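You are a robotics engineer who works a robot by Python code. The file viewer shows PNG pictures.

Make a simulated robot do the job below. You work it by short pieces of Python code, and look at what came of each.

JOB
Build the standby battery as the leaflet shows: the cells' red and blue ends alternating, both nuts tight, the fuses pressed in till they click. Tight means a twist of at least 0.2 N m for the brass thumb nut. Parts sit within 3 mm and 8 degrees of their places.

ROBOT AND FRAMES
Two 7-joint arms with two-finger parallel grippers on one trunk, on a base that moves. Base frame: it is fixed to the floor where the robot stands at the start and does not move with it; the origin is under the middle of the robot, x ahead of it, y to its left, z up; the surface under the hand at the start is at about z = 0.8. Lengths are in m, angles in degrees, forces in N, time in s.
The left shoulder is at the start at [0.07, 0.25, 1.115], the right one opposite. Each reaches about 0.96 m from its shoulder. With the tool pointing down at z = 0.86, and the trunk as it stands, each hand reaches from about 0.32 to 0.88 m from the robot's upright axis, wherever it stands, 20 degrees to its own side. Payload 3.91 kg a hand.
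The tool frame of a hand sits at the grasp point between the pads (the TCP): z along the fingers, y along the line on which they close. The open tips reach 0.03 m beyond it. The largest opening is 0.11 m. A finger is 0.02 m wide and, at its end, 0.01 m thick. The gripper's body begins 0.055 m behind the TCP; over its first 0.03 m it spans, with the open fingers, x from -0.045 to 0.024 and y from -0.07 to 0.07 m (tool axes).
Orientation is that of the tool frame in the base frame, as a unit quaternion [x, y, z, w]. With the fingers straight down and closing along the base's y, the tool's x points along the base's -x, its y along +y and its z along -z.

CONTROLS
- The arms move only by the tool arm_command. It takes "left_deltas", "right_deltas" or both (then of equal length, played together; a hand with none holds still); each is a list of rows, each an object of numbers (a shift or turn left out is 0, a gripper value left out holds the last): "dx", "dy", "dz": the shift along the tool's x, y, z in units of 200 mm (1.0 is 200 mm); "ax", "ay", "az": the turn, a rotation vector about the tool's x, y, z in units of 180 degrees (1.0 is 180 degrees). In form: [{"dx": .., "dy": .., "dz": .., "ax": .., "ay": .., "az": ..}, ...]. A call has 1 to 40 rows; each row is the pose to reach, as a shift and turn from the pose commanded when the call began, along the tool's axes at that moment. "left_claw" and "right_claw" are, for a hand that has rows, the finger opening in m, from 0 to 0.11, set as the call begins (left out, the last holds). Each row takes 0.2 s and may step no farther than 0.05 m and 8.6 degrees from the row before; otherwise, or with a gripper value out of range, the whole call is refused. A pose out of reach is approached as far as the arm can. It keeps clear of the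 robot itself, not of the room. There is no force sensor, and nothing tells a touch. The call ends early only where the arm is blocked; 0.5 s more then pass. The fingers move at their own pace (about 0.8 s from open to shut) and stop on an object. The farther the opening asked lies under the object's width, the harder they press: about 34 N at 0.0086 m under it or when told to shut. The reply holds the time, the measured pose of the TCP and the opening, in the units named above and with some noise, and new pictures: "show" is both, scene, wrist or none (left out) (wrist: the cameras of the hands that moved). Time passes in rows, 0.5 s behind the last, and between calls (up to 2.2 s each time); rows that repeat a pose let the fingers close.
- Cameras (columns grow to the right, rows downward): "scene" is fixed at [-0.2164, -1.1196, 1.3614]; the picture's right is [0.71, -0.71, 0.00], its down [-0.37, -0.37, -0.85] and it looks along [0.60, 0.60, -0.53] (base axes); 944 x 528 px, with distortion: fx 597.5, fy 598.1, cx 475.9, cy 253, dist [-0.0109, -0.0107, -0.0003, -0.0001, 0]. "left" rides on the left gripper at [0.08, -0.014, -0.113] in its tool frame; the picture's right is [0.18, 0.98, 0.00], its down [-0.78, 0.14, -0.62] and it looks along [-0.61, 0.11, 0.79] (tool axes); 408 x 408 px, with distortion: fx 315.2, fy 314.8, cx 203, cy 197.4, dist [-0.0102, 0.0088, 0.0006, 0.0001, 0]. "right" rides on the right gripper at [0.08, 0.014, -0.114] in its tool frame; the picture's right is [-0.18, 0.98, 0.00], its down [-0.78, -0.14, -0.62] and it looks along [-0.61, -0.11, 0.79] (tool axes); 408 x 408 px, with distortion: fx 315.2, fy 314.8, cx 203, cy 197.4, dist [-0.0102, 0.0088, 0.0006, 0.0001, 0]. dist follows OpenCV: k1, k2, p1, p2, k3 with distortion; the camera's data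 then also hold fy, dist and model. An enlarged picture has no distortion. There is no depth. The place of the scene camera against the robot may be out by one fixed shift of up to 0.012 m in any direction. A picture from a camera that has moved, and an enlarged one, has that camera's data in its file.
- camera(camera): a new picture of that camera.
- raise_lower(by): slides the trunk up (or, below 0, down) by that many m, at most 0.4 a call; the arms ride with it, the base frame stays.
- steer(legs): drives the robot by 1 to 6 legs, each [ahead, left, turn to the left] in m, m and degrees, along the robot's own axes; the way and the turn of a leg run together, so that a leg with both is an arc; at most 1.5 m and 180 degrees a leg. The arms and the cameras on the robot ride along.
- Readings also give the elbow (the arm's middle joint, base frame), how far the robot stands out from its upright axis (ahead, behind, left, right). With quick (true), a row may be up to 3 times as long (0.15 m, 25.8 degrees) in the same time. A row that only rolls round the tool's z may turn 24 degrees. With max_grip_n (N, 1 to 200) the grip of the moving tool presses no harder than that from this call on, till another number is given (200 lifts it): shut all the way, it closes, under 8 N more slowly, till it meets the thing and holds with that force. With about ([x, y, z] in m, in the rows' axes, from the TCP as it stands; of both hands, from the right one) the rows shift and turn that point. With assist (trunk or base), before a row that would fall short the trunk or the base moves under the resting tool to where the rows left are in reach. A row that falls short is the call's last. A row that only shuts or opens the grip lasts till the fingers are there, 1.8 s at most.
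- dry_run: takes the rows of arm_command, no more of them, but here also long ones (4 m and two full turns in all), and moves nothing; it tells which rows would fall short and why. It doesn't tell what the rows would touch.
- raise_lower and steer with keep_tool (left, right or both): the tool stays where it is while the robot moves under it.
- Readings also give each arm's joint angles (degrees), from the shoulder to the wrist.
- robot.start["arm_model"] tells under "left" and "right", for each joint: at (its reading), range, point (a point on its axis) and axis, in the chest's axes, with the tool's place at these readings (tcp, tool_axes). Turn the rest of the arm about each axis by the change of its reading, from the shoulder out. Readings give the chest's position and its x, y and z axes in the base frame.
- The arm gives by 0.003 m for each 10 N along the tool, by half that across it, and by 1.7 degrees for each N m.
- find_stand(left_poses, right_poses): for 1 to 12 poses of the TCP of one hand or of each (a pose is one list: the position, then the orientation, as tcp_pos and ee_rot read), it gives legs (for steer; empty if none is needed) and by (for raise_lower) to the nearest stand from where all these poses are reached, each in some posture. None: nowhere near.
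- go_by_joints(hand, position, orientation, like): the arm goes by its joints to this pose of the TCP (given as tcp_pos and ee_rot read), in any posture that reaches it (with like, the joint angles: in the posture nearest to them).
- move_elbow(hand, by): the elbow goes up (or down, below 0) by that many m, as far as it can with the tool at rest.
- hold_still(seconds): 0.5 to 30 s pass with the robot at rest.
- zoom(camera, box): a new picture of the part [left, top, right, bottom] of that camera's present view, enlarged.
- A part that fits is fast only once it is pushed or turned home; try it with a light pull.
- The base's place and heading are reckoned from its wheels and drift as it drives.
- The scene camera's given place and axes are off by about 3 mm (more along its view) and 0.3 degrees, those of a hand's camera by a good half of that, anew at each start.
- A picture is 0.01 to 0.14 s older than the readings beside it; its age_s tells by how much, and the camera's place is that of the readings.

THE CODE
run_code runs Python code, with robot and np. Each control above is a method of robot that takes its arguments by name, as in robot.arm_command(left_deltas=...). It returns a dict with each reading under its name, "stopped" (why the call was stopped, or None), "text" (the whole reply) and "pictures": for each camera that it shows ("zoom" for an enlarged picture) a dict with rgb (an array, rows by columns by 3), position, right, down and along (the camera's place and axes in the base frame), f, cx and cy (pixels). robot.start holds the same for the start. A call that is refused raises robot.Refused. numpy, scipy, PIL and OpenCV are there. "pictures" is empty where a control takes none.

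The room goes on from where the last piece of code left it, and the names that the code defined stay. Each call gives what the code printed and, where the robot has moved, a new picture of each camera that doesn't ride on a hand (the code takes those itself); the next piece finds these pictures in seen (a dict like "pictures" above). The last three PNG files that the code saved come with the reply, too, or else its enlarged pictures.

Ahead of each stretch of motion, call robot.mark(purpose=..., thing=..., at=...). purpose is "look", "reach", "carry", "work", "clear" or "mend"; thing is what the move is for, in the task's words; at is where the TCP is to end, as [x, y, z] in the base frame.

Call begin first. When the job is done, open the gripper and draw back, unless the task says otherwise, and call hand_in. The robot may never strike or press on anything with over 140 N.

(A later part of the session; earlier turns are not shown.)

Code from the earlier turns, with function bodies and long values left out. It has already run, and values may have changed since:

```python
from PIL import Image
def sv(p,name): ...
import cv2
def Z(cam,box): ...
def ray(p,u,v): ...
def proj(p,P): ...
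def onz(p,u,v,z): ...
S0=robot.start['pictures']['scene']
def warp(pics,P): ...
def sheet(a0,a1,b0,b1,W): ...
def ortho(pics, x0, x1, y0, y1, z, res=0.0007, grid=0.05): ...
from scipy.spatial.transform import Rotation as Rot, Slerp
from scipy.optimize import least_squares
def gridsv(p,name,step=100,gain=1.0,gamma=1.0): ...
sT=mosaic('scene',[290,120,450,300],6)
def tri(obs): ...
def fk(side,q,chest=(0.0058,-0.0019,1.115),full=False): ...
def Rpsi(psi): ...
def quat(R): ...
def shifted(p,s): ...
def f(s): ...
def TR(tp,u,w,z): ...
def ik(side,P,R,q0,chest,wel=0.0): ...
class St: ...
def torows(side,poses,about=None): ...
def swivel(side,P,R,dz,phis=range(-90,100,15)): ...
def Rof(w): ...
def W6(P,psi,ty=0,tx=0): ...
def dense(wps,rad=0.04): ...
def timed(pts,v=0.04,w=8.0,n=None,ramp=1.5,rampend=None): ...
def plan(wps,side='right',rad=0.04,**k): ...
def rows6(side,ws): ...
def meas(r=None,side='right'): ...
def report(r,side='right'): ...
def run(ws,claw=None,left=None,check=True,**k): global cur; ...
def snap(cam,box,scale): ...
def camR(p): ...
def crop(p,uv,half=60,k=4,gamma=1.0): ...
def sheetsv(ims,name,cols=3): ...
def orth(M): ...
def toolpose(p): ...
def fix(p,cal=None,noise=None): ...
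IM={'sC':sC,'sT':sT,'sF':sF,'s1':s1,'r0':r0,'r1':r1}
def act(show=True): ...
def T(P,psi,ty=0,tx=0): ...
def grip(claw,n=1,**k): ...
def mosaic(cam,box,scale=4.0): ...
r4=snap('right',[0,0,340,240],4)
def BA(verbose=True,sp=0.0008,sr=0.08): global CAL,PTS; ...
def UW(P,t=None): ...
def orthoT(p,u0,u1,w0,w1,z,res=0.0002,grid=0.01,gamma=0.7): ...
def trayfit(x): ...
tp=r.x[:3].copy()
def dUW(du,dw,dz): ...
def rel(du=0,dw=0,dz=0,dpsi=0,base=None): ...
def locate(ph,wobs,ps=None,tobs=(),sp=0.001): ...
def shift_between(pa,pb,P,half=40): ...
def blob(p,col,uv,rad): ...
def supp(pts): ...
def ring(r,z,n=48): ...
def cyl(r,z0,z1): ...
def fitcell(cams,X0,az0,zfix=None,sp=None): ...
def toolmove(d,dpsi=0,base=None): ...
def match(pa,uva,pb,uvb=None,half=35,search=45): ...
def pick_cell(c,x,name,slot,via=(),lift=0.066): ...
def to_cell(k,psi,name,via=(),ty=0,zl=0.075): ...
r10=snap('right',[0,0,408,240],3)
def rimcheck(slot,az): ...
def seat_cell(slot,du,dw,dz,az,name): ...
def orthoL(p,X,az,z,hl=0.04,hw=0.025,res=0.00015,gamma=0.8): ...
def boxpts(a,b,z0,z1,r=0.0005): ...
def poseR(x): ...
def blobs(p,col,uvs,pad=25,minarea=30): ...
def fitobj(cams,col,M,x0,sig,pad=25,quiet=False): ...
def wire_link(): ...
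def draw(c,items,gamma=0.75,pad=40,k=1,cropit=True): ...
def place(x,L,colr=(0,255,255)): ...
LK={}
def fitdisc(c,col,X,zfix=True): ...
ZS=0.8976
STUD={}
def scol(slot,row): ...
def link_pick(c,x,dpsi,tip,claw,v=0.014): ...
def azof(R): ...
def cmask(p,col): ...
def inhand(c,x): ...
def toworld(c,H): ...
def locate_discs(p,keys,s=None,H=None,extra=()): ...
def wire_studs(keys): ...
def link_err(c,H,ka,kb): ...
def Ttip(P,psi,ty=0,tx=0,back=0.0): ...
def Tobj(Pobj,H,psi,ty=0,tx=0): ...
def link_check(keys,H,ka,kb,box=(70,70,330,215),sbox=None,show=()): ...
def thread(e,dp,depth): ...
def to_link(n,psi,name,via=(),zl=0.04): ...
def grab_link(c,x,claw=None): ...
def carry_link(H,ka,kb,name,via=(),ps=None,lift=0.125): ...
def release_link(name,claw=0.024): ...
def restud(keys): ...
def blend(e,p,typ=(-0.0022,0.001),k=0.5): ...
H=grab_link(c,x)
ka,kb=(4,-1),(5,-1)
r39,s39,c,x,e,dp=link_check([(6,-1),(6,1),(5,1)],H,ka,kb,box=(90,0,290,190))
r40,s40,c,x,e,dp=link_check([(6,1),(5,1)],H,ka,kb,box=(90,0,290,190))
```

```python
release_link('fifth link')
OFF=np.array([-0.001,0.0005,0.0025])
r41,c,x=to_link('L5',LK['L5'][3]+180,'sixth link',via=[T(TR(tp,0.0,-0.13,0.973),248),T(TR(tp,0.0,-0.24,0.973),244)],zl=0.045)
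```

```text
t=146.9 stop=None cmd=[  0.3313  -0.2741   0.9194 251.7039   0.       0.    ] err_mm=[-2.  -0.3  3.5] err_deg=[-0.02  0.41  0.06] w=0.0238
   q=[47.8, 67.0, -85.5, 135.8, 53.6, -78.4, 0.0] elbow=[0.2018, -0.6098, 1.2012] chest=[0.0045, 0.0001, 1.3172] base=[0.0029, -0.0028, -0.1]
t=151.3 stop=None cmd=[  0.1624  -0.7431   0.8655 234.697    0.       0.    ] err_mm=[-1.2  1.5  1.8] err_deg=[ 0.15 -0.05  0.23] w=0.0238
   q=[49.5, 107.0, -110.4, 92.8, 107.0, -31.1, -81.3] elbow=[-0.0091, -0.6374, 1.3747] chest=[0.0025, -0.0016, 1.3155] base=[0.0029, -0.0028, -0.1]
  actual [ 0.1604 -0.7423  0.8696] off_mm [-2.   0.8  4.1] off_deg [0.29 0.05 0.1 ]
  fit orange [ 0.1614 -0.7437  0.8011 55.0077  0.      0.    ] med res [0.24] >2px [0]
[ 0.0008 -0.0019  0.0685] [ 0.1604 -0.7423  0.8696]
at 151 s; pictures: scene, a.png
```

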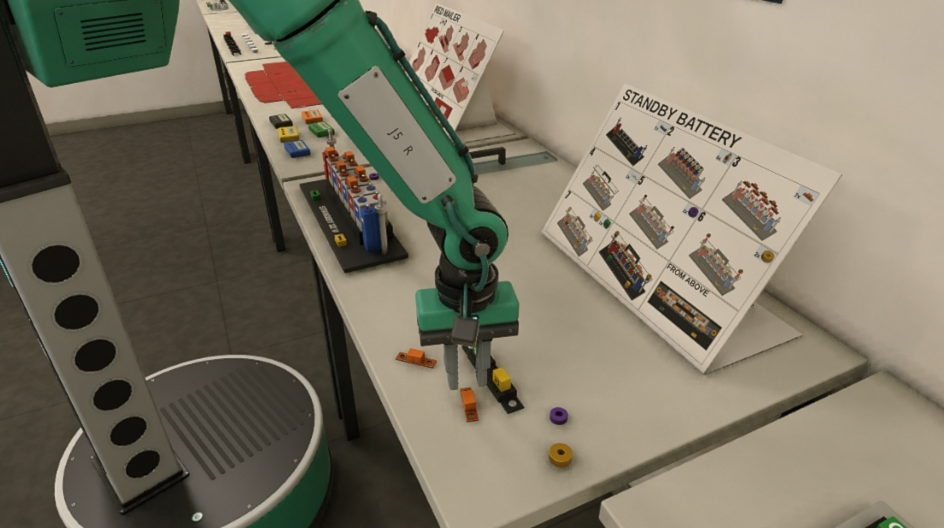

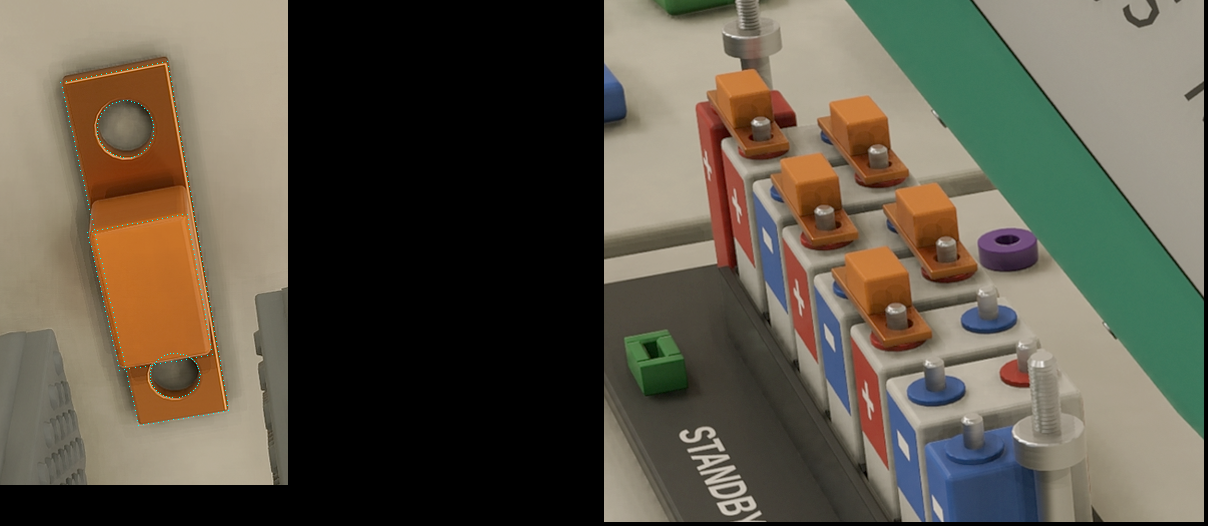

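```python
restud([(5,1),(6,-1)])
STUD[6,1]=STUD[6,-1]+dUW(0.028,0.0001,0)
H=grab_link(c,x)
ka,kb=(5,1),(6,1);OFF=np.array([-0.0024,0.001,0.0038])
def carry_link(H,ka,kb,name,via=(),lift=0.06,top=0.042):
    mid=(STUD[ka]+STUD[kb])/2;d=STUD[ka]-STUD[kb];ps=np.degrees(np.arctan2(d[1],d[0]))+180+0.15
    g=Tobj(mid+[0,0,0.0035],H,ps);robot.mark(purpose='carry',thing=name,at=list(g[:3]+[0,0,-0.009]))
    run(plan([rel(0,0,lift)]+list(via)+[Tobj(mid+[0,0,top],H,ps),g],rad=[0.06]+[0.04]*len(via)+[0.014],rampend=3));act()
carry_link(H,ka,kb,'sixth link',via=[T(TR(tp,0.02,-0.27,0.976),246)])
r42,s42,c,x,e,dp=link_check([(6,-1)],H,ka,kb,box=(130,0,310,190),show=[(7,-1)])
```

```text
(5, 1) [ 0. -0.] 0.35; (6, -1) [0. 0.] 0.36; 
t=152.6 stop=None cmd=[  0.1634  -0.7446   0.8312 234.9045   0.       0.    ] err_mm=[-3.2  0.6  3.3] err_deg=[0.1  0.05 0.02] w=0.0238
   q=[49.6, 102.4, -114.7, 88.9, 110.3, -27.0, -83.1] elbow=[0.0129, -0.6451, 1.351] chest=[0.0026, -0.0016, 1.3155] base=[0.0029, -0.0028, -0.1]
  actual [ 0.1601 -0.7411  0.8342] off_mm [-3.3  3.4  3. ] off_deg [ 0.26 -0.01 -0.04]
t=153.1 stop=None cmd=[  0.1634  -0.7446   0.8312 234.9045   0.       0.    ] err_mm=[-3.   0.5  3.1] err_deg=[0.2  0.11 0.02] w=0.0128
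   q=[49.6, 102.3, -114.7, 88.9, 110.4, -27.1, -83.2] elbow=[0.0129, -0.6451, 1.351] chest=[0.0026, -0.0016, 1.3155] base=[0.0029, -0.0028, -0.1]
  fit orange [ 0.1604 -0.741   0.7995 54.9663 -0.3385 -0.1274] med res [0.34] >2px [8]
  in hand [-0.0003 -0.0001  0.0345]
t=157.0 stop=None cmd=[  0.3439  -0.3207   0.9318 250.2838   0.       0.    ] err_mm=[-1.1  2.6  3.5] err_deg=[ 0.    0.   -0.07] w=0.0128
   q=[50.9, 74.2, -85.2, 134.8, 58.5, -74.7, -5.7] elbow=[0.1687, -0.6311, 1.2352] chest=[0.0044, -0.0017, 1.3114] base=[0.0029, -0.0028, -0.1]
  actual [ 0.3418 -0.3166  0.9353] off_mm [-2.1  4.1  3.5] off_deg [ 0.06 -0.06 -0.15]
  noise [ 0.4 -1.4  0.4] off [-1.7  2.6  3.9] med [0.2 1.4] >2 [ 0 12]
  need du,dw,dz(mm) [-0.1  -1.8  -3.63] dpsi -0.11 pitch/roll [-0.186  -0.3993]
at 157 s; pictures: scene, b.png, a.png
```

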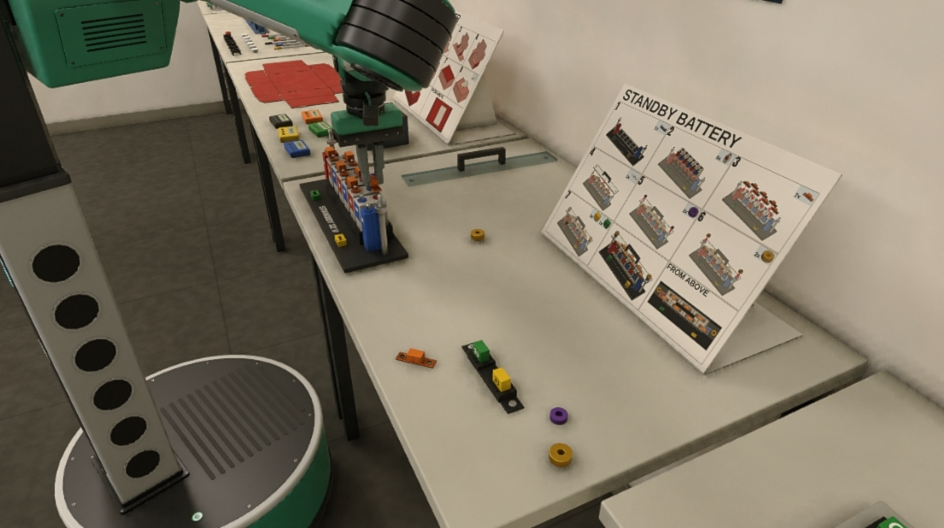

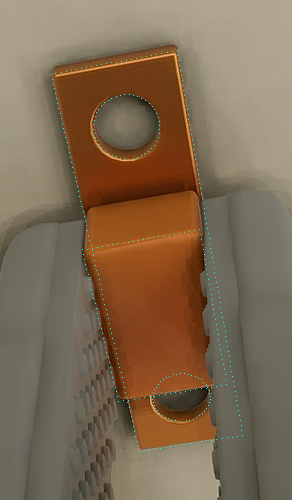

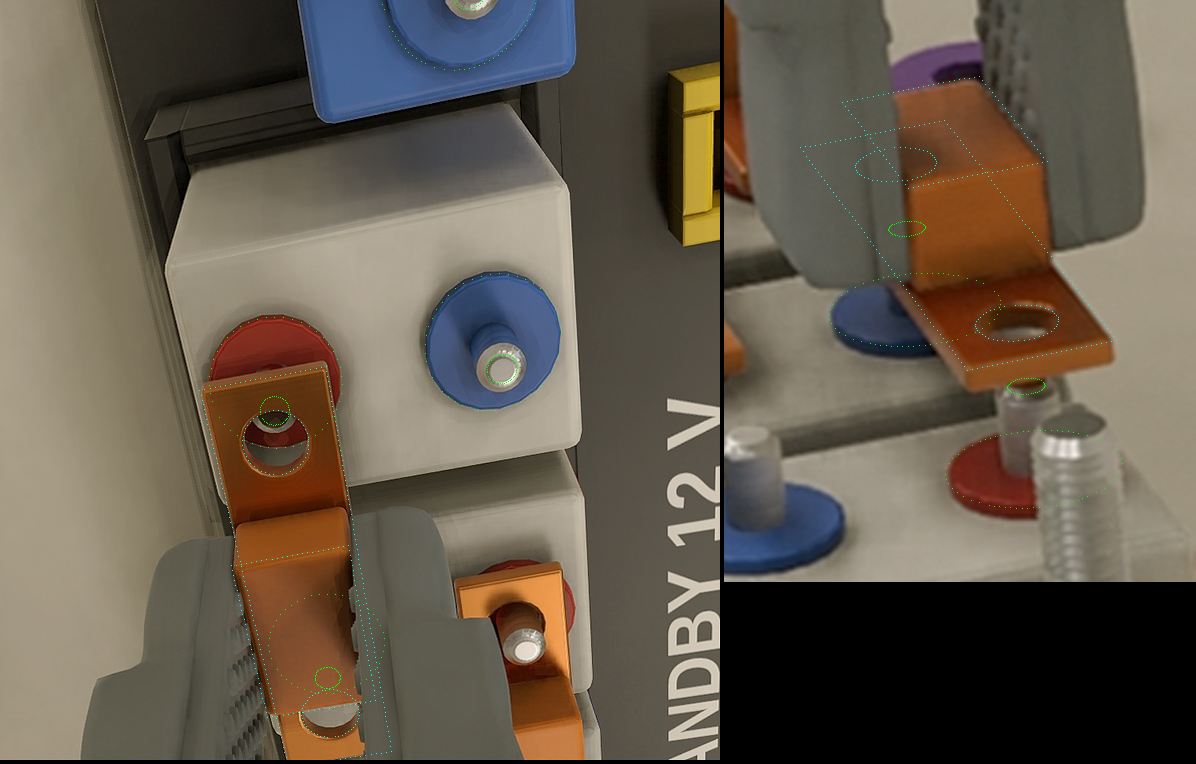

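```python
thread(blend(e,r42,typ=(-0.0024,0.001)),dp,0.0092)
r43,s43,c,x,e,dp=link_check([(6,-1)],H,ka,kb,box=(130,0,310,190),show=[(7,-1)])
```

```text
corr [-0.06 -0.92 -3.63]
t=158.3 stop=None cmd=[  0.3435  -0.3215   0.919  250.1787   0.       0.    ] err_mm=[-1.2  2.2  3.9] err_deg=[0.   0.   0.03] w=0.0128
   q=[49.7, 73.8, -85.7, 133.5, 57.1, -73.4, -6.0] elbow=[0.1733, -0.6287, 1.2319] chest=[0.0034, -0.0007, 1.3119] base=[0.0029, -0.0028, -0.1]
  actual [ 0.342  -0.3187  0.9232] off_mm [-1.5  2.8  4.3] off_deg [ 0.01 -0.02 -0.1 ]
  noise [ 0.4 -1.2  0.2] off [-1.2  1.5  4.5] med [0.2 4.2] >2 [ 0 19]
  need du,dw,dz(mm) [-0.93 -0.03  8.63] dpsi -0.05 pitch/roll [-0.1351 -0.367 ]
at 158 s; pictures: scene, a.png
```

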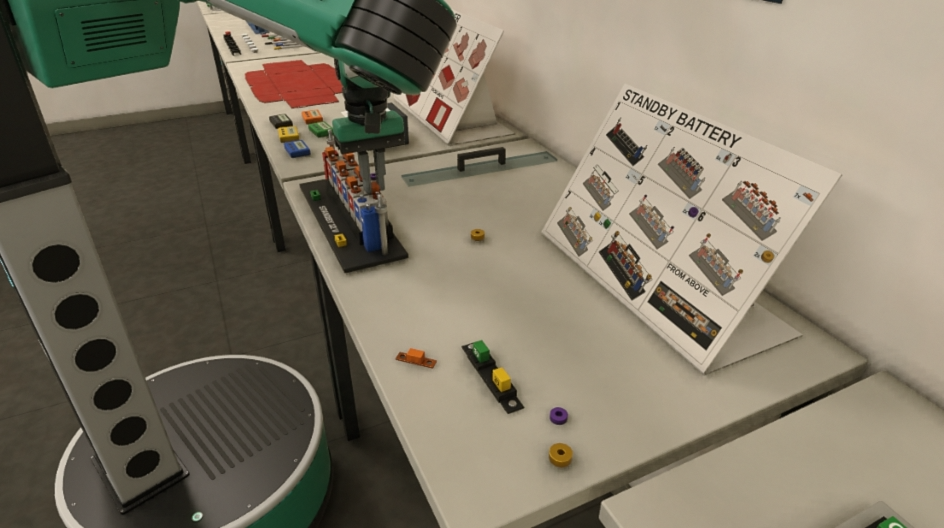

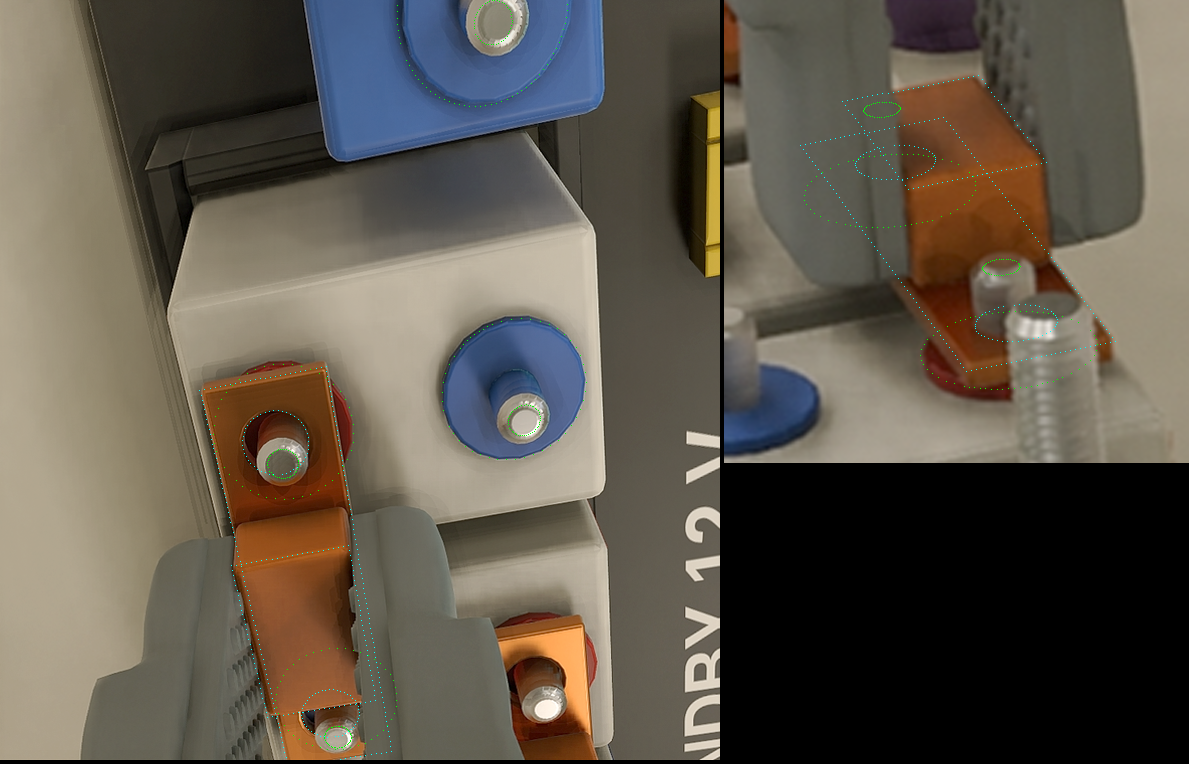

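```python
STUD[7,-1]=onz(c,495,20,ZS);print(UW(STUD[7,-1]))
release_link('sixth link')
OFF=np.array([-0.002,0.001,0.003])
r44,c,x=to_link('L4',LK['L4'][3]+360,'seventh link',via=[T(TR(tp,0.01,-0.22,0.974),265)],zl=0.052)
```

```text
[-0.0142 -0.1394  0.8976]
t=158.9 stop=None cmd=[  0.3435  -0.3215   0.9195 250.1787   0.       0.    ] err_mm=[0.4 1.5 2.5] err_deg=[0.09 0.07 0.03] w=0.0237
   q=[49.7, 73.7, -85.8, 133.4, 57.2, -73.4, -6.1] elbow=[0.1706, -0.6272, 1.228] chest=[0.0046, -0.001, 1.3121] base=[0.0029, -0.0028, -0.1]
t=162.2 stop=None cmd=[  0.1698  -0.6335   0.865  296.0402   0.       0.    ] err_mm=[-1.4  0.4  1.7] err_deg=[ 0.06  0.1  -0.31] w=0.0237
   q=[39.3, 107.2, -103.8, 110.6, 78.4, -26.6, -107.3] elbow=[0.0029, -0.6369, 1.3913] chest=[0.0032, -0.0018, 1.3146] base=[0.0029, -0.0028, -0.1]
  actual [ 0.1688 -0.6338  0.8661] off_mm [-1.  -0.3  1.1] off_deg [ 0.12  0.06 -0.23]
  fit orange [  0.1671  -0.634    0.799  -63.3341  -0.      -0.    ] med res [0.22] >2px [0]
[-0.0004  0.0016  0.0671] [ 0.1688 -0.6338  0.8661]
at 162 s; pictures: scene, a.png
```

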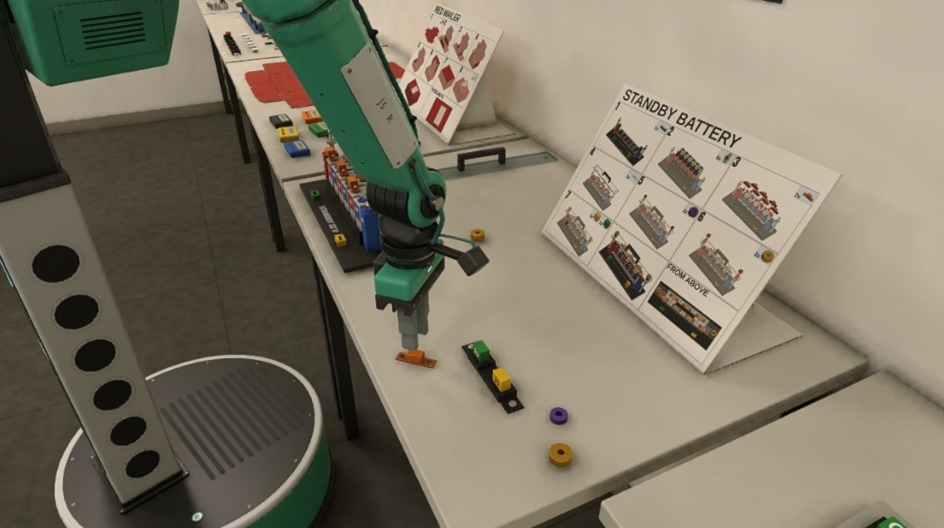

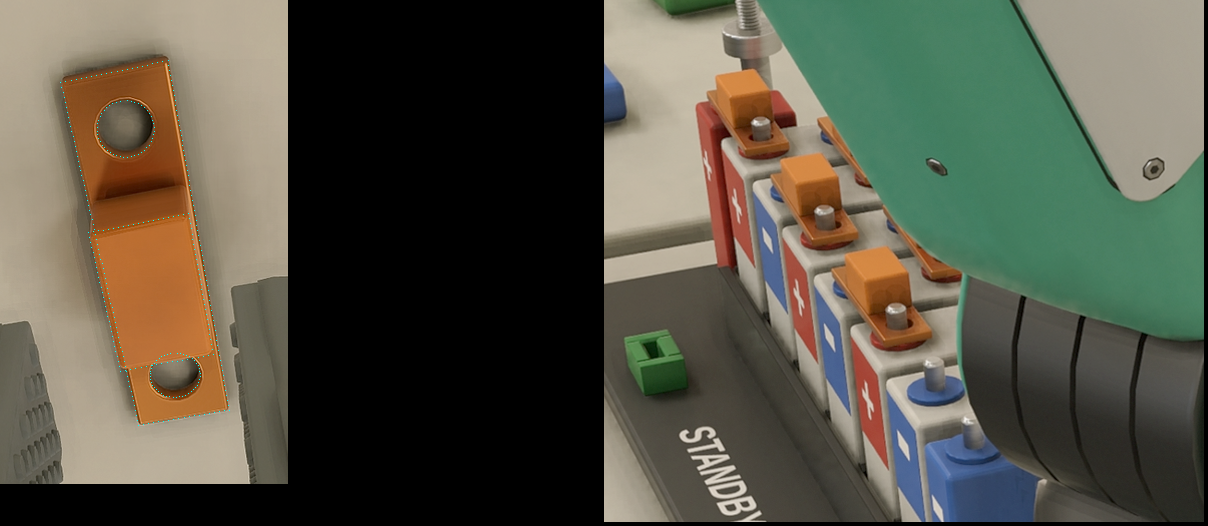

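```python
restud([(6,-1)])
H=grab_link(c,x)
ka,kb=(6,-1),(7,-1);OFF=np.array([-0.0018,0.0016,0.0038])
carry_link(H,ka,kb,'seventh link',via=[T(TR(tp,-0.012,-0.27,0.976),262)])
r45=snap('right',[110,0,310,190],4);uv=proj(fix(S0),STUD[7,-1]);s45=snap('scene',[uv[0]-78,uv[1]-50,uv[0]+79,uv[1]+37],6)
c=fix(r45);x=toworld(c,H)
sheetsv([draw(c,place(x,wire_link())+wire_studs([ka,kb,(6,1)])+[(PTS['postR']+ring(.003,0),(0,255,0)),(PTS['ys']+ring(.0005,0),(0,255,0))],cropit=False),draw(fix(s45),place(x,wire_link())+wire_studs([ka,kb]),k=3,pad=25)],'a.png',2)
print(proj(c,PTS['postR']),proj(c,STUD[6,1]),proj(c,STUD[7,-1]))
```

```text
(6, -1) [ 0.  -0.3] 0.64; 
t=163.4 stop=None cmd=[  0.1681  -0.6337   0.8321 296.8998   0.       0.    ] err_mm=[-1.   0.6  2.8] err_deg=[ 0.22  0.14 -0.08] w=0.0237
   q=[38.1, 102.9, -105.9, 107.3, 75.6, -23.4, -104.7] elbow=[0.0202, -0.6414, 1.3676] chest=[0.0033, -0.0018, 1.3146] base=[0.0029, -0.0028, -0.1]
  actual [ 0.1669 -0.6329  0.8356] off_mm [-1.2  0.8  3.5] off_deg [ 0.25  0.24 -0.35]
t=163.9 stop=None cmd=[  0.1681  -0.6337   0.8321 296.8998   0.       0.    ] err_mm=[-0.9  0.6  2.5] err_deg=[ 0.04 -0.16 -0.24] w=0.0131
   q=[38.1, 102.9, -106.1, 107.5, 74.2, -23.0, -103.5] elbow=[0.0202, -0.6414, 1.3676] chest=[0.0034, -0.0019, 1.3146] base=[0.0029, -0.0028, -0.1]
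  fit orange [  0.1682  -0.6348   0.8    -63.4434   0.707   -0.1002] med res [0.28] >2px [8]
  in hand [ 0.0009 -0.0001  0.0354]
t=167.0 stop=None cmd=[  0.3037  -0.3484   0.9327 250.1005   0.       0.    ] err_mm=[-2.9  2.1  1.5] err_deg=[0.03 0.16 0.2 ] w=0.0131
   q=[50.4, 82.1, -90.1, 138.5, 55.3, -69.2, -7.3] elbow=[0.1291, -0.644, 1.2701] chest=[0.0033, -0.0005, 1.3149] base=[0.0029, -0.0028, -0.1]
  actual [ 0.3009 -0.3467  0.9348] off_mm [-2.8  1.6  2.1] off_deg [0.07 0.12 0.07]
[138.7612 289.8632] [210.4458 719.3297] [347.6012 423.3525]
at 167 s; pictures: scene, b.png, a.png
```

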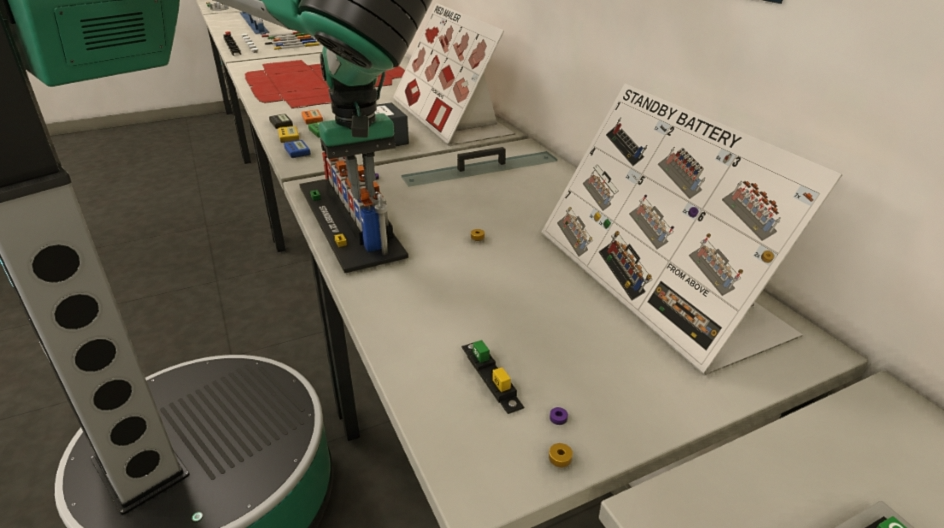

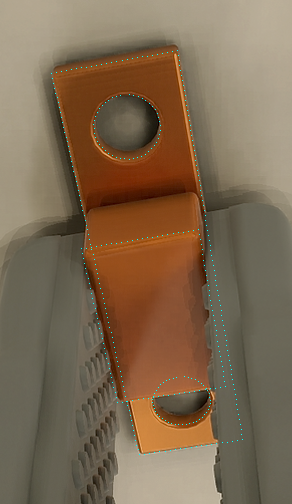

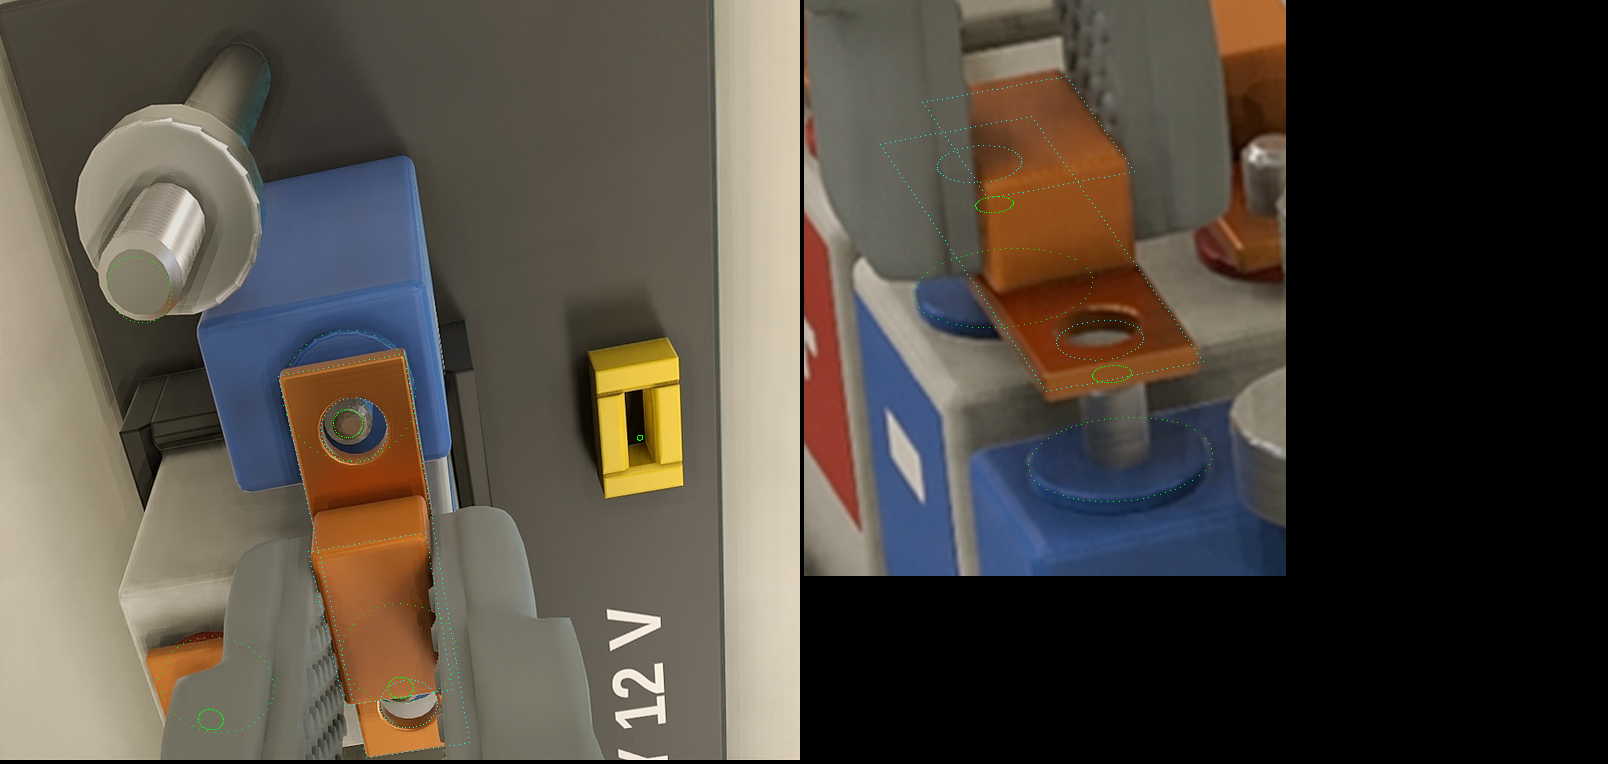

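```python
c=locate_discs(r45,[],s45,H,extra=[(STUD[7,-1],(348.5,424))]);x,e,dp=link_err(c,H,ka,kb)
print('postR seen at',UW(onz(c,138,282,PTS['postR'][2])))
thread(blend(e,r45,typ=(-0.002,0.0013)),dp*0.5,0.0094)
r46=snap('right',[110,0,310,190],4);s46=snap('scene',[uv[0]-78,uv[1]-50,uv[0]+79,uv[1]+37],6)
c=fix(r46);x=toworld(c,H)
sheetsv([draw(c,place(x,wire_link()),cropit=False),draw(fix(s46),place(x,wire_link())+wire_studs([ka,kb]),k=3,pad=25)],'a.png',2)
```

```text
noise [-0.2 -0.5  1.2] off [-3.   1.1  3.3] med [1.3] >2 [10]
  need du,dw,dz(mm) [ 1.07  0.85 -3.05] dpsi -0.2 pitch/roll [ 0.721  -0.3791]
postR seen at [ 0.0001 -0.1674  0.9255]
  corr [ 0.62  0.6  -3.05]
t=168.3 stop=None cmd=[  0.3044  -0.348    0.9203 250.0019   0.       0.    ] err_mm=[-1.7  0.2  2.7] err_deg=[0.19 0.13 0.3 ] w=0.0131
   q=[49.5, 81.3, -90.5, 137.2, 54.2, -68.2, -7.3] elbow=[0.1307, -0.6418, 1.264] chest=[0.0033, 0.0, 1.3149] base=[0.0029, -0.0028, -0.1]
  actual [ 0.3017 -0.3483  0.9241] off_mm [-2.8 -0.3  3.9] off_deg [ 0.2 -0.   0.1]
at 168 s; pictures: scene, a.png
```

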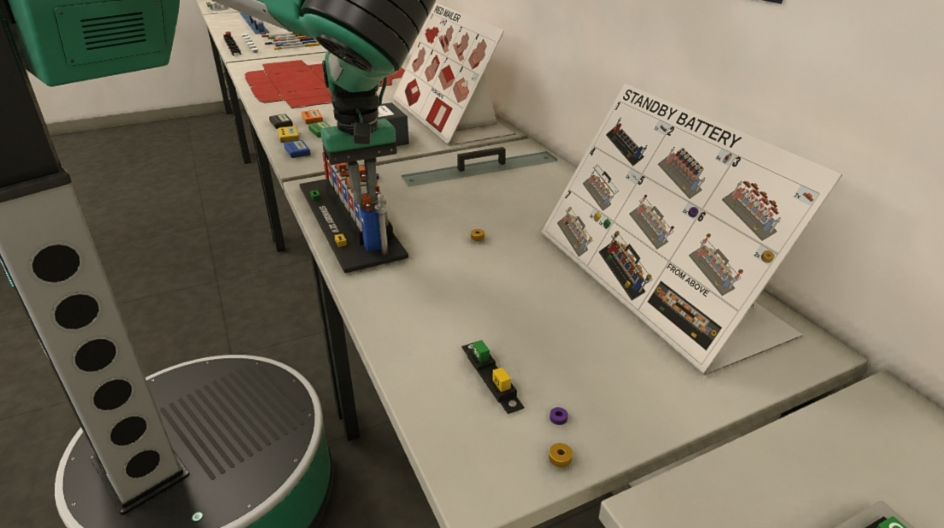

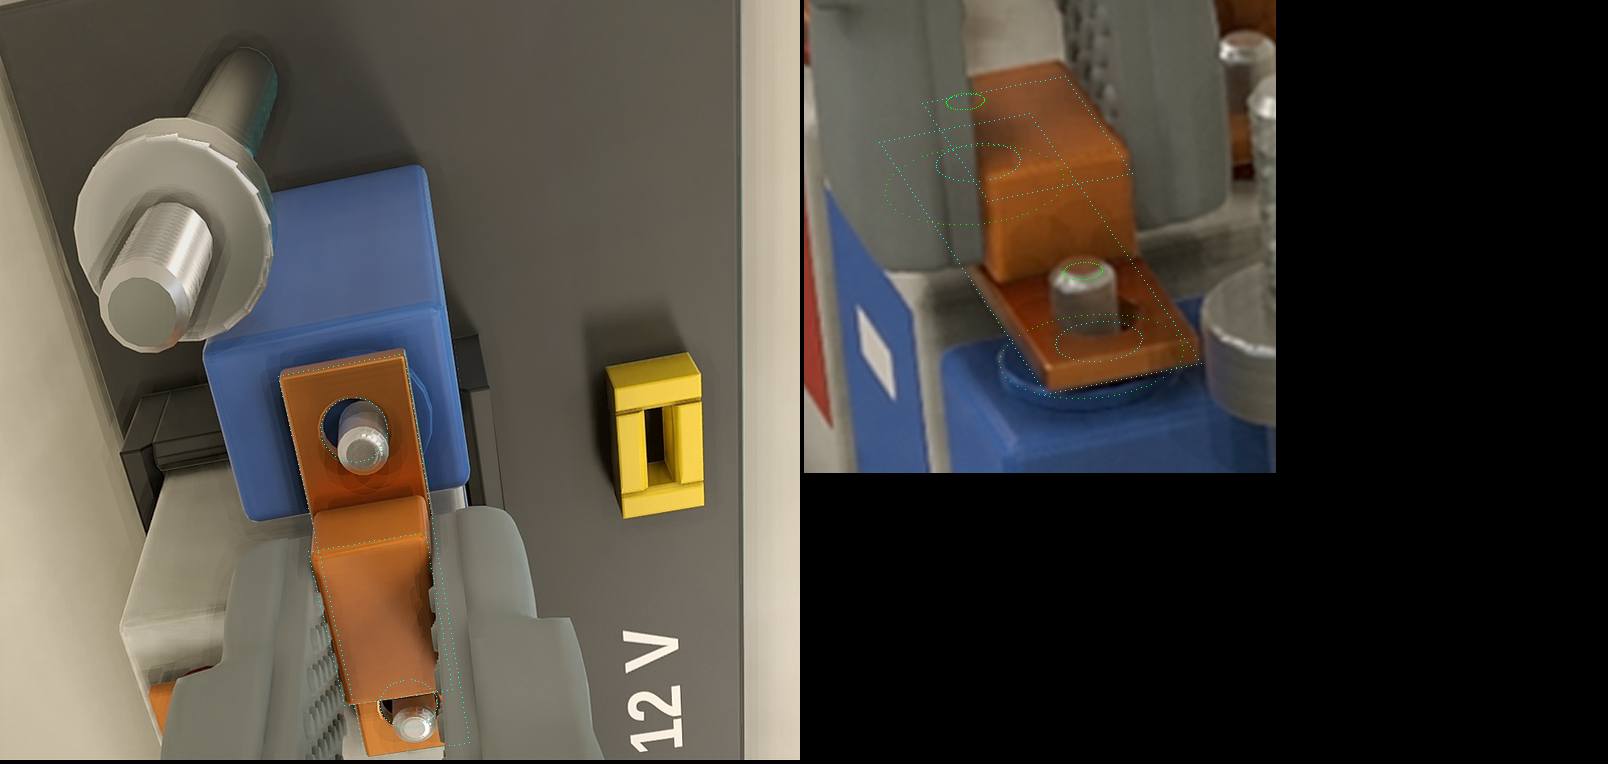

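```python
s47=snap('scene',[398,125,565,200],6);gridsv(s47,'a.png',gamma=0.7)
cs=fix(s47)
sheetsv([crop(s47,proj(cs,PTS['cht']),30,6),crop(s47,(888,190),30,6),crop(s47,(380,190),50,4,.5),crop(s47,(625,170),50,4,.5),crop(r10,(1120,450),100,2,.5),crop(r4,(240,440),130,1,.7)],'b.png',3)
```

```text
at 168 s; pictures: a.png, b.png
```

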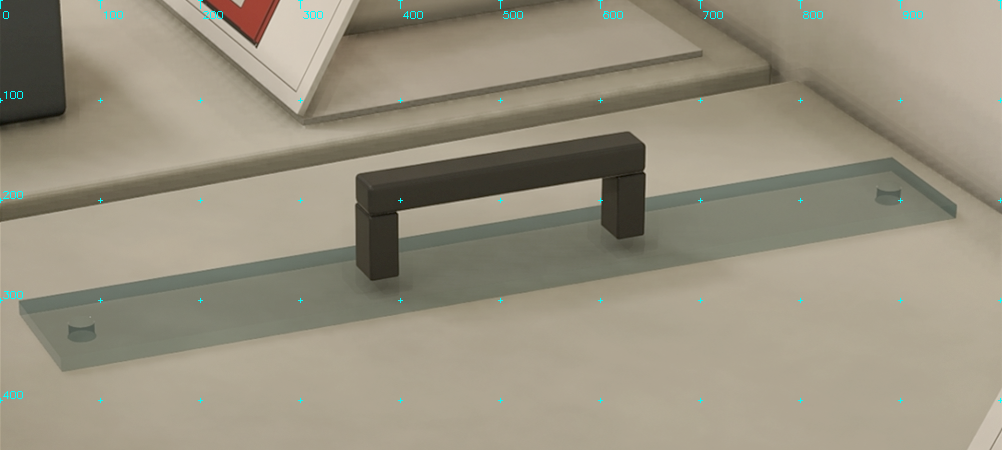

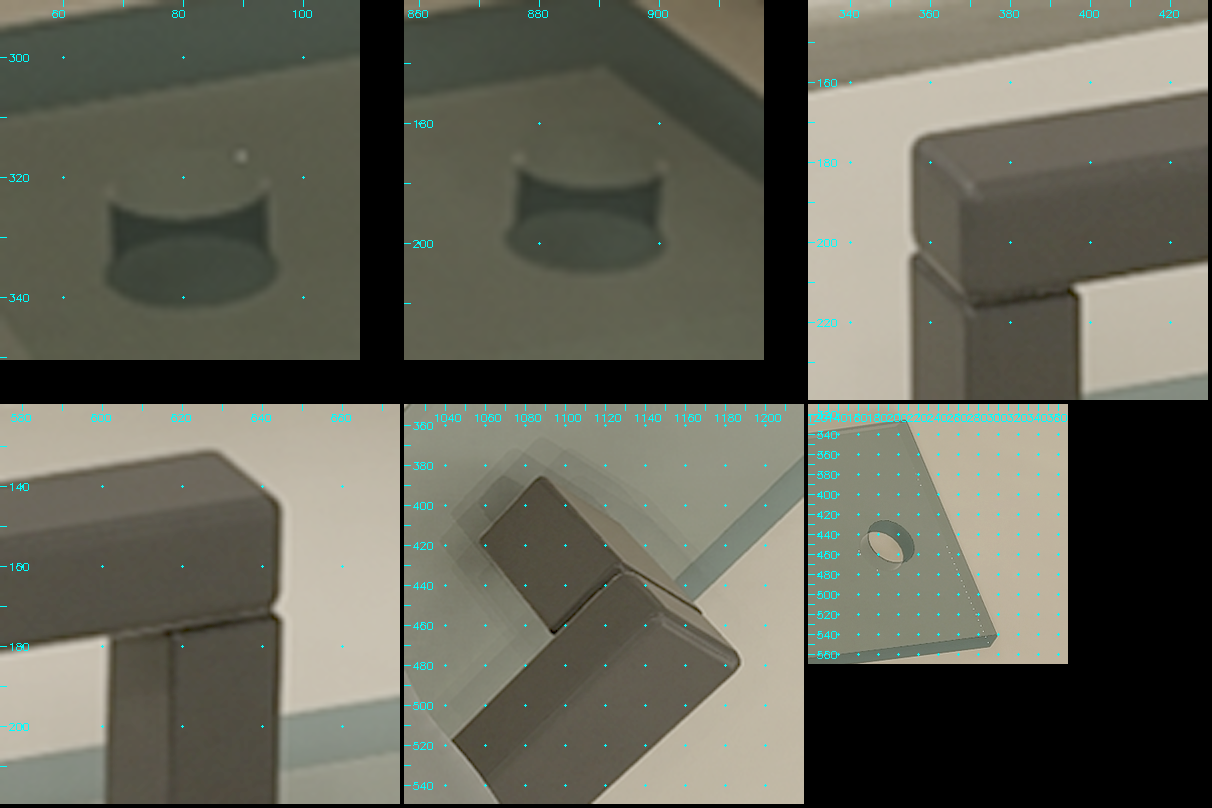

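```python
cs=fix(s47);c4=fix(IM['r4']);c10=fix(r10)
def covfit(x):
    cx_,cy_,az_,z0,h,a,b,t,hl,hw,zt=x;Rz=Rot.from_euler('z',az_,degrees=True).as_matrix();Wd=lambda *p:np.array([cx_,cy_,z0])+Rz@np.array(p)
    M=[(cs,(81.3,335.7),Wd(-h,0,0),1),(cs,(887.5,199.3),Wd(h,0,0),1),(cs,(81,321),Wd(-h,0,t),.7),(cs,(888,186),Wd(h,0,t),.7),
    (cs,(20,300),Wd(-a,b,t),.5),(cs,(63,372),Wd(-a,-b,0),.5),(cs,(892,157),Wd(a,b,t),.5),(cs,(956,217),Wd(a,-b,0),.5),
    (cs,(371,280),Wd(-hl,-hw,t),.4),(cs,(644.5,235),Wd(hl,-hw,t),.4),(cs,(355,172.5),Wd(-hl,hw,zt),.4),(cs,(629,130),Wd(hl,hw,zt),.4),(cs,(645,142),Wd(hl,-hw,zt),.4),
    (c4,(183.5,456.5),Wd(-h,0,t),.5),(c4,(193,447),Wd(-h,0,0),.5),(c4,(299,541),Wd(-a,b,0),.4),(c4,(208,325),Wd(-a,-b,0),.4)]
    return np.concatenate([(proj(c,P)-uv)*w for c,uv,P,w in M])
r=least_squares(covfit,[.69,-.25,-24,.8,.168,.185,.026,.006,.056,.006,.04],x_scale=[.001,.001,1]+[.001]*8);COV=r.x;print(COV,np.round(r.fun,1),UW(np.r_[COV[:2],0.8]))
t=np.radians(np.arange(0,360,30))
print('hole dia',np.linalg.norm(onz(c4,171,436,COV[3])-onz(c4,214.5,458,COV[3])),np.linalg.norm(onz(cs,67,335.7,COV[3])-onz(cs,96,335.7,COV[3])))
c=fix(r46);print('post dia',np.linalg.norm(onz(c,98,303,.9245)-onz(c,189,303,.9245)),'collar',[ (z,UW(onz(c,172,233,z))) for z in(0.903,0.905,0.907)])
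cs=fix(sT)
for z in (0.903,0.905,0.907,0.909): print(z,proj(cs,PTS['postR']*[1,1,0]+[0,0,z]))
sheetsv([crop(sT,(543,500),70,4)],'a.png',1)
```

```text
[  0.6937  -0.2453 -22.4517   0.8007   0.1675   0.1831   0.0265   0.0058   0.0563   0.0072   0.0437] [ 0.3 -0.1  0.2  0.  -0.1  0.2  0.4 -0.2 -0.6  0.1 -0.3 -0.2 -0.4 -0.2 -0.5  0.4 -0.2  0.4 -0.7  0.1  0.1  0.   0.2 -0.3  0.3  0.2 -0.1  0.3 -0.1
  0.1  0.1 -0.3 -0.2 -0. ] [0.3204 0.1089 0.8   ]
hole dia 0.010198307882811081 0.0106385491222577
post dia 0.007945505870373518 collar [(0.903, array([-0.001 , -0.1694,  0.903 ])), (0.905, array([-0.0014, -0.1699,  0.905 ])), (0.907, array([-0.0017, -0.1703,  0.907 ]))]
0.903 [544.751  520.8303]
0.905 [544.1619 514.3613]
0.907 [543.5715 507.8786]
0.909 [542.9798 501.382 ]
at 168 s; pictures: a.png
```

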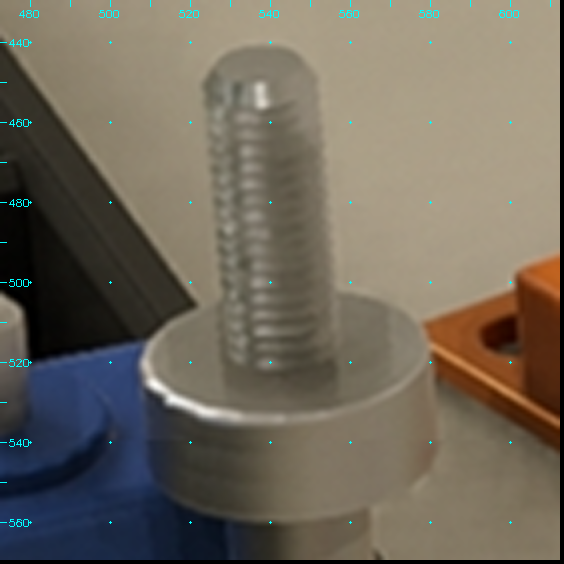

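```python
release_link('seventh link')
OFF=np.array([-0.002,0.0015,0.002]);psi=COV[2]+180
robot.mark(purpose='reach',thing='cover',at=[COV[0],COV[1],0.843])
run(plan([rel(0,0,0.048),T([COV[0]-0.01,COV[1],0.945],psi),T([COV[0],COV[1],0.893],psi)],rad=[0.02,0.04],rampend=2.5));act()
r48=snap('right',[100,0,310,230],4);c=fix(r48)
def wire_cover():
    h,a,b,t,hl,hw,zt=COV[4:]
    R_=lambda a,b,z:np.array([[-a,-b,z],[a,-b,z],[a,b,z],[-a,b,z],[-a,-b,z]])
    return [R_(a,b,t),R_(a,b,0),R_(hl,hw,zt)]+[ring(.0052,z)+[s*h,0,0] for s in(-1,1) for z in(0,t)]+[R_(.006,hw,t)+[s*(hl-.006),0,0] for s in(-1,1)]
xc=np.array([COV[0],COV[1],COV[3],COV[2],0,0])
Image.fromarray(draw(c,place(xc,wire_cover()),cropit=False,gamma=0.6)).save('a.png')
s48=snap('scene',[290,135,447,222],6);gridsv(s48,'b.png',gamma=0.7)
```

```text
t=168.9 stop=None cmd=[  0.3044  -0.348    0.9208 250.0019   0.       0.    ] err_mm=[-1.2 -0.7  3.5] err_deg=[ 0.19  0.13 -0.37] w=0.0239
   q=[49.5, 81.5, -90.4, 137.1, 54.5, -68.1, -7.1] elbow=[0.1306, -0.6397, 1.2631] chest=[0.0032, -0.0007, 1.3149] base=[0.0029, -0.0028, -0.1]
t=173.2 stop=None cmd=[  0.6957  -0.2468   0.891  157.5483   0.       0.    ] err_mm=[-0.3 -0.3  2.5] err_deg=[ 0.09 -0.13 -0.15] w=0.0239
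   q=[62.0, 31.3, -75.4, 67.8, 68.0, -80.3, 57.8] elbow=[0.3819, -0.4391, 1.1549] chest=[0.0048, 0.0008, 1.3157] base=[0.0029, -0.0028, -0.1]
  actual [ 0.6971 -0.2458  0.8936] off_mm [1.4 1.  2.6] off_deg [-0.04 -0.2  -0.28]
at 173 s; pictures: scene, a.png, b.png
```

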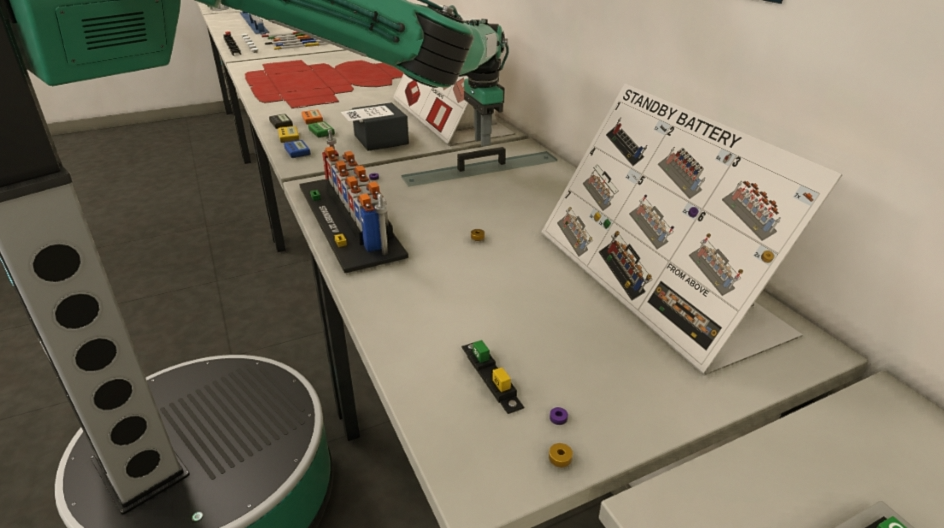

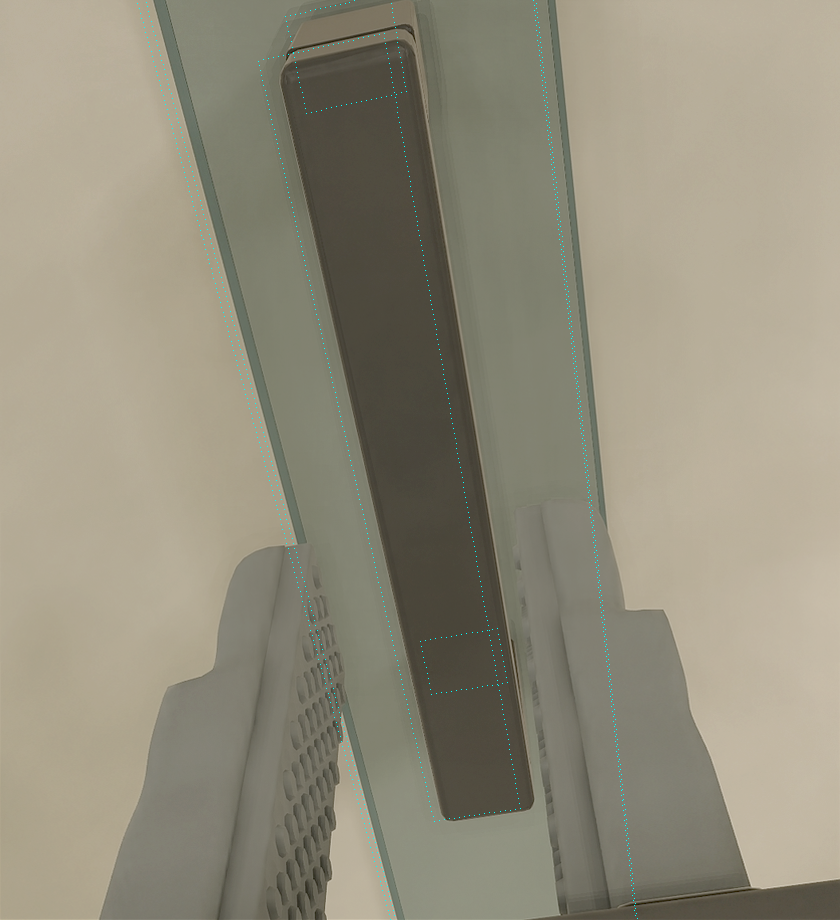

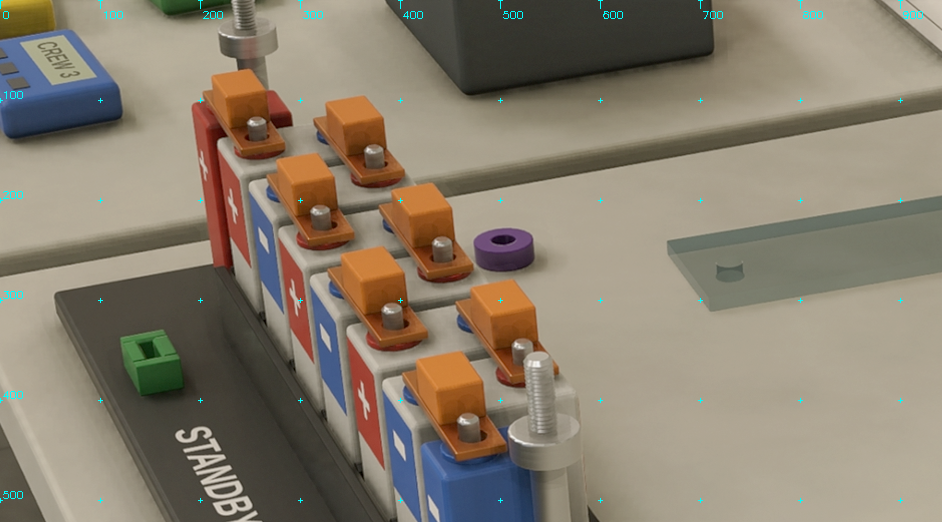

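```python
from scipy.ndimage import map_coordinates
def edgefit(cs_segs,x0,sig,search=(22,8,4),n=25,quiet=False,sign=None):
    """cs_segs: [(cam,[(A,B,polarity)])]; polarity +1: darker on the left of A->B in the picture, -1 right, 0 any"""
    x0=np.array(x0,float);x=x0.copy();sig=np.array(sig,float)
    G=[np.log(cv2.GaussianBlur(c['rgb'].astype(np.float32).mean(2),(0,0),0.9)+8) for c,_ in cs_segs]
    for Rr in search:
        O=[]
        for (c,segs),g in zip(cs_segs,G):
            for A,B,pol in segs:
                A=np.array(A,float);B=np.array(B,float);M=A+(B-A)*np.linspace(0,1,n)[:,None];Rx=poseR(x)
                uv=proj(c,x[:3]+M@Rx.T);tg=uv[-1]-uv[0];tg/=np.linalg.norm(tg);nr=np.array([-tg[1],tg[0]])
                s=np.arange(-Rr,Rr+0.01,0.25);Q=uv[:,None,:]+s[None,:,None]*nr
                ok=(Q[...,0].min(1)>1)&(Q[...,0].max(1)<g.shape[1]-2)&(Q[...,1].min(1)>1)&(Q[...,1].max(1)<g.shape[0]-2)
                pr=np.gradient(map_coordinates(g,[Q[...,1],Q[...,0]],order=3,mode='nearest',prefilter=False),axis=1)
                pr=np.abs(pr) if pol==0 else pr*pol
                j=pr.argmax(1);ok&=pr.max(1)>0.004
                if ok.sum()>2: O.append((c,M[ok],(uv+s[j][:,None]*nr)[ok],nr))
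        def f(x): return [(proj(c,x[:3]+M@poseR(x).T)-q)@nr for c,M,q,nr in O]
        sc=max(0.7,Rr/6)
        def g_(x):
            e=np.concatenate(f(x));return np.r_[np.sign(e)*sc*np.sqrt(np.log1p((e/sc)**2)),(x-x0)/sig]
        x=least_squares(g_,x,x_scale=[.001]*3+[1]*3).x
    if not quiet: print('  edgefit',x,[(len(e),round(float(np.median(e)),1)) for e in f(x)])
    return x
h_,a_,b_,t_,hl_,hw_,zt_=COV[4:]
def pol(c,x,A,B,inside):
    uv=proj(c,x[:3]+np.array([A,B,inside],float)@poseR(x).T);tg=uv[1]-uv[0];nr=np.array([-tg[1],tg[0]]);return -1 if (uv[2]-uv[0])@nr>0 else 1   # inside is darker
def segs(c,x,L): return [(A,B,pol(c,x,A,B,I)*s) for A,B,I,s in L]
zb=zt_-0.0008
LC=[((-.06,b_,t_),(.0,b_,t_),(0,0,t_),1),((-.06,-b_,t_),(.0,-b_,t_),(0,0,t_),1),((-.05,-hw_,zb),(.045,-hw_,zb),(0,0,zb),1),((hl_-.0003,-.004,zb),(hl_-.0003,.004,zb),(0,0,zb),1)]
xc=edgefit([(c,segs(c,xc,LC))],xc,[.003,.003,.001,1,1e-3,1e-3])
print(c['R'].T@(xc[:3]-c['P']))
Image.fromarray(draw(c,place(xc,wire_cover()),cropit=False,gamma=0.6)).save('a.png')
```

```text
edgefit [  0.6946  -0.2434   0.8025 -22.9125  -0.       0.    ] [(21, 0.2), (25, 0.3), (25, -2.0), (25, 0.0)]
[0.0036 0.0012 0.0911]
at 173 s; pictures: a.png
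```

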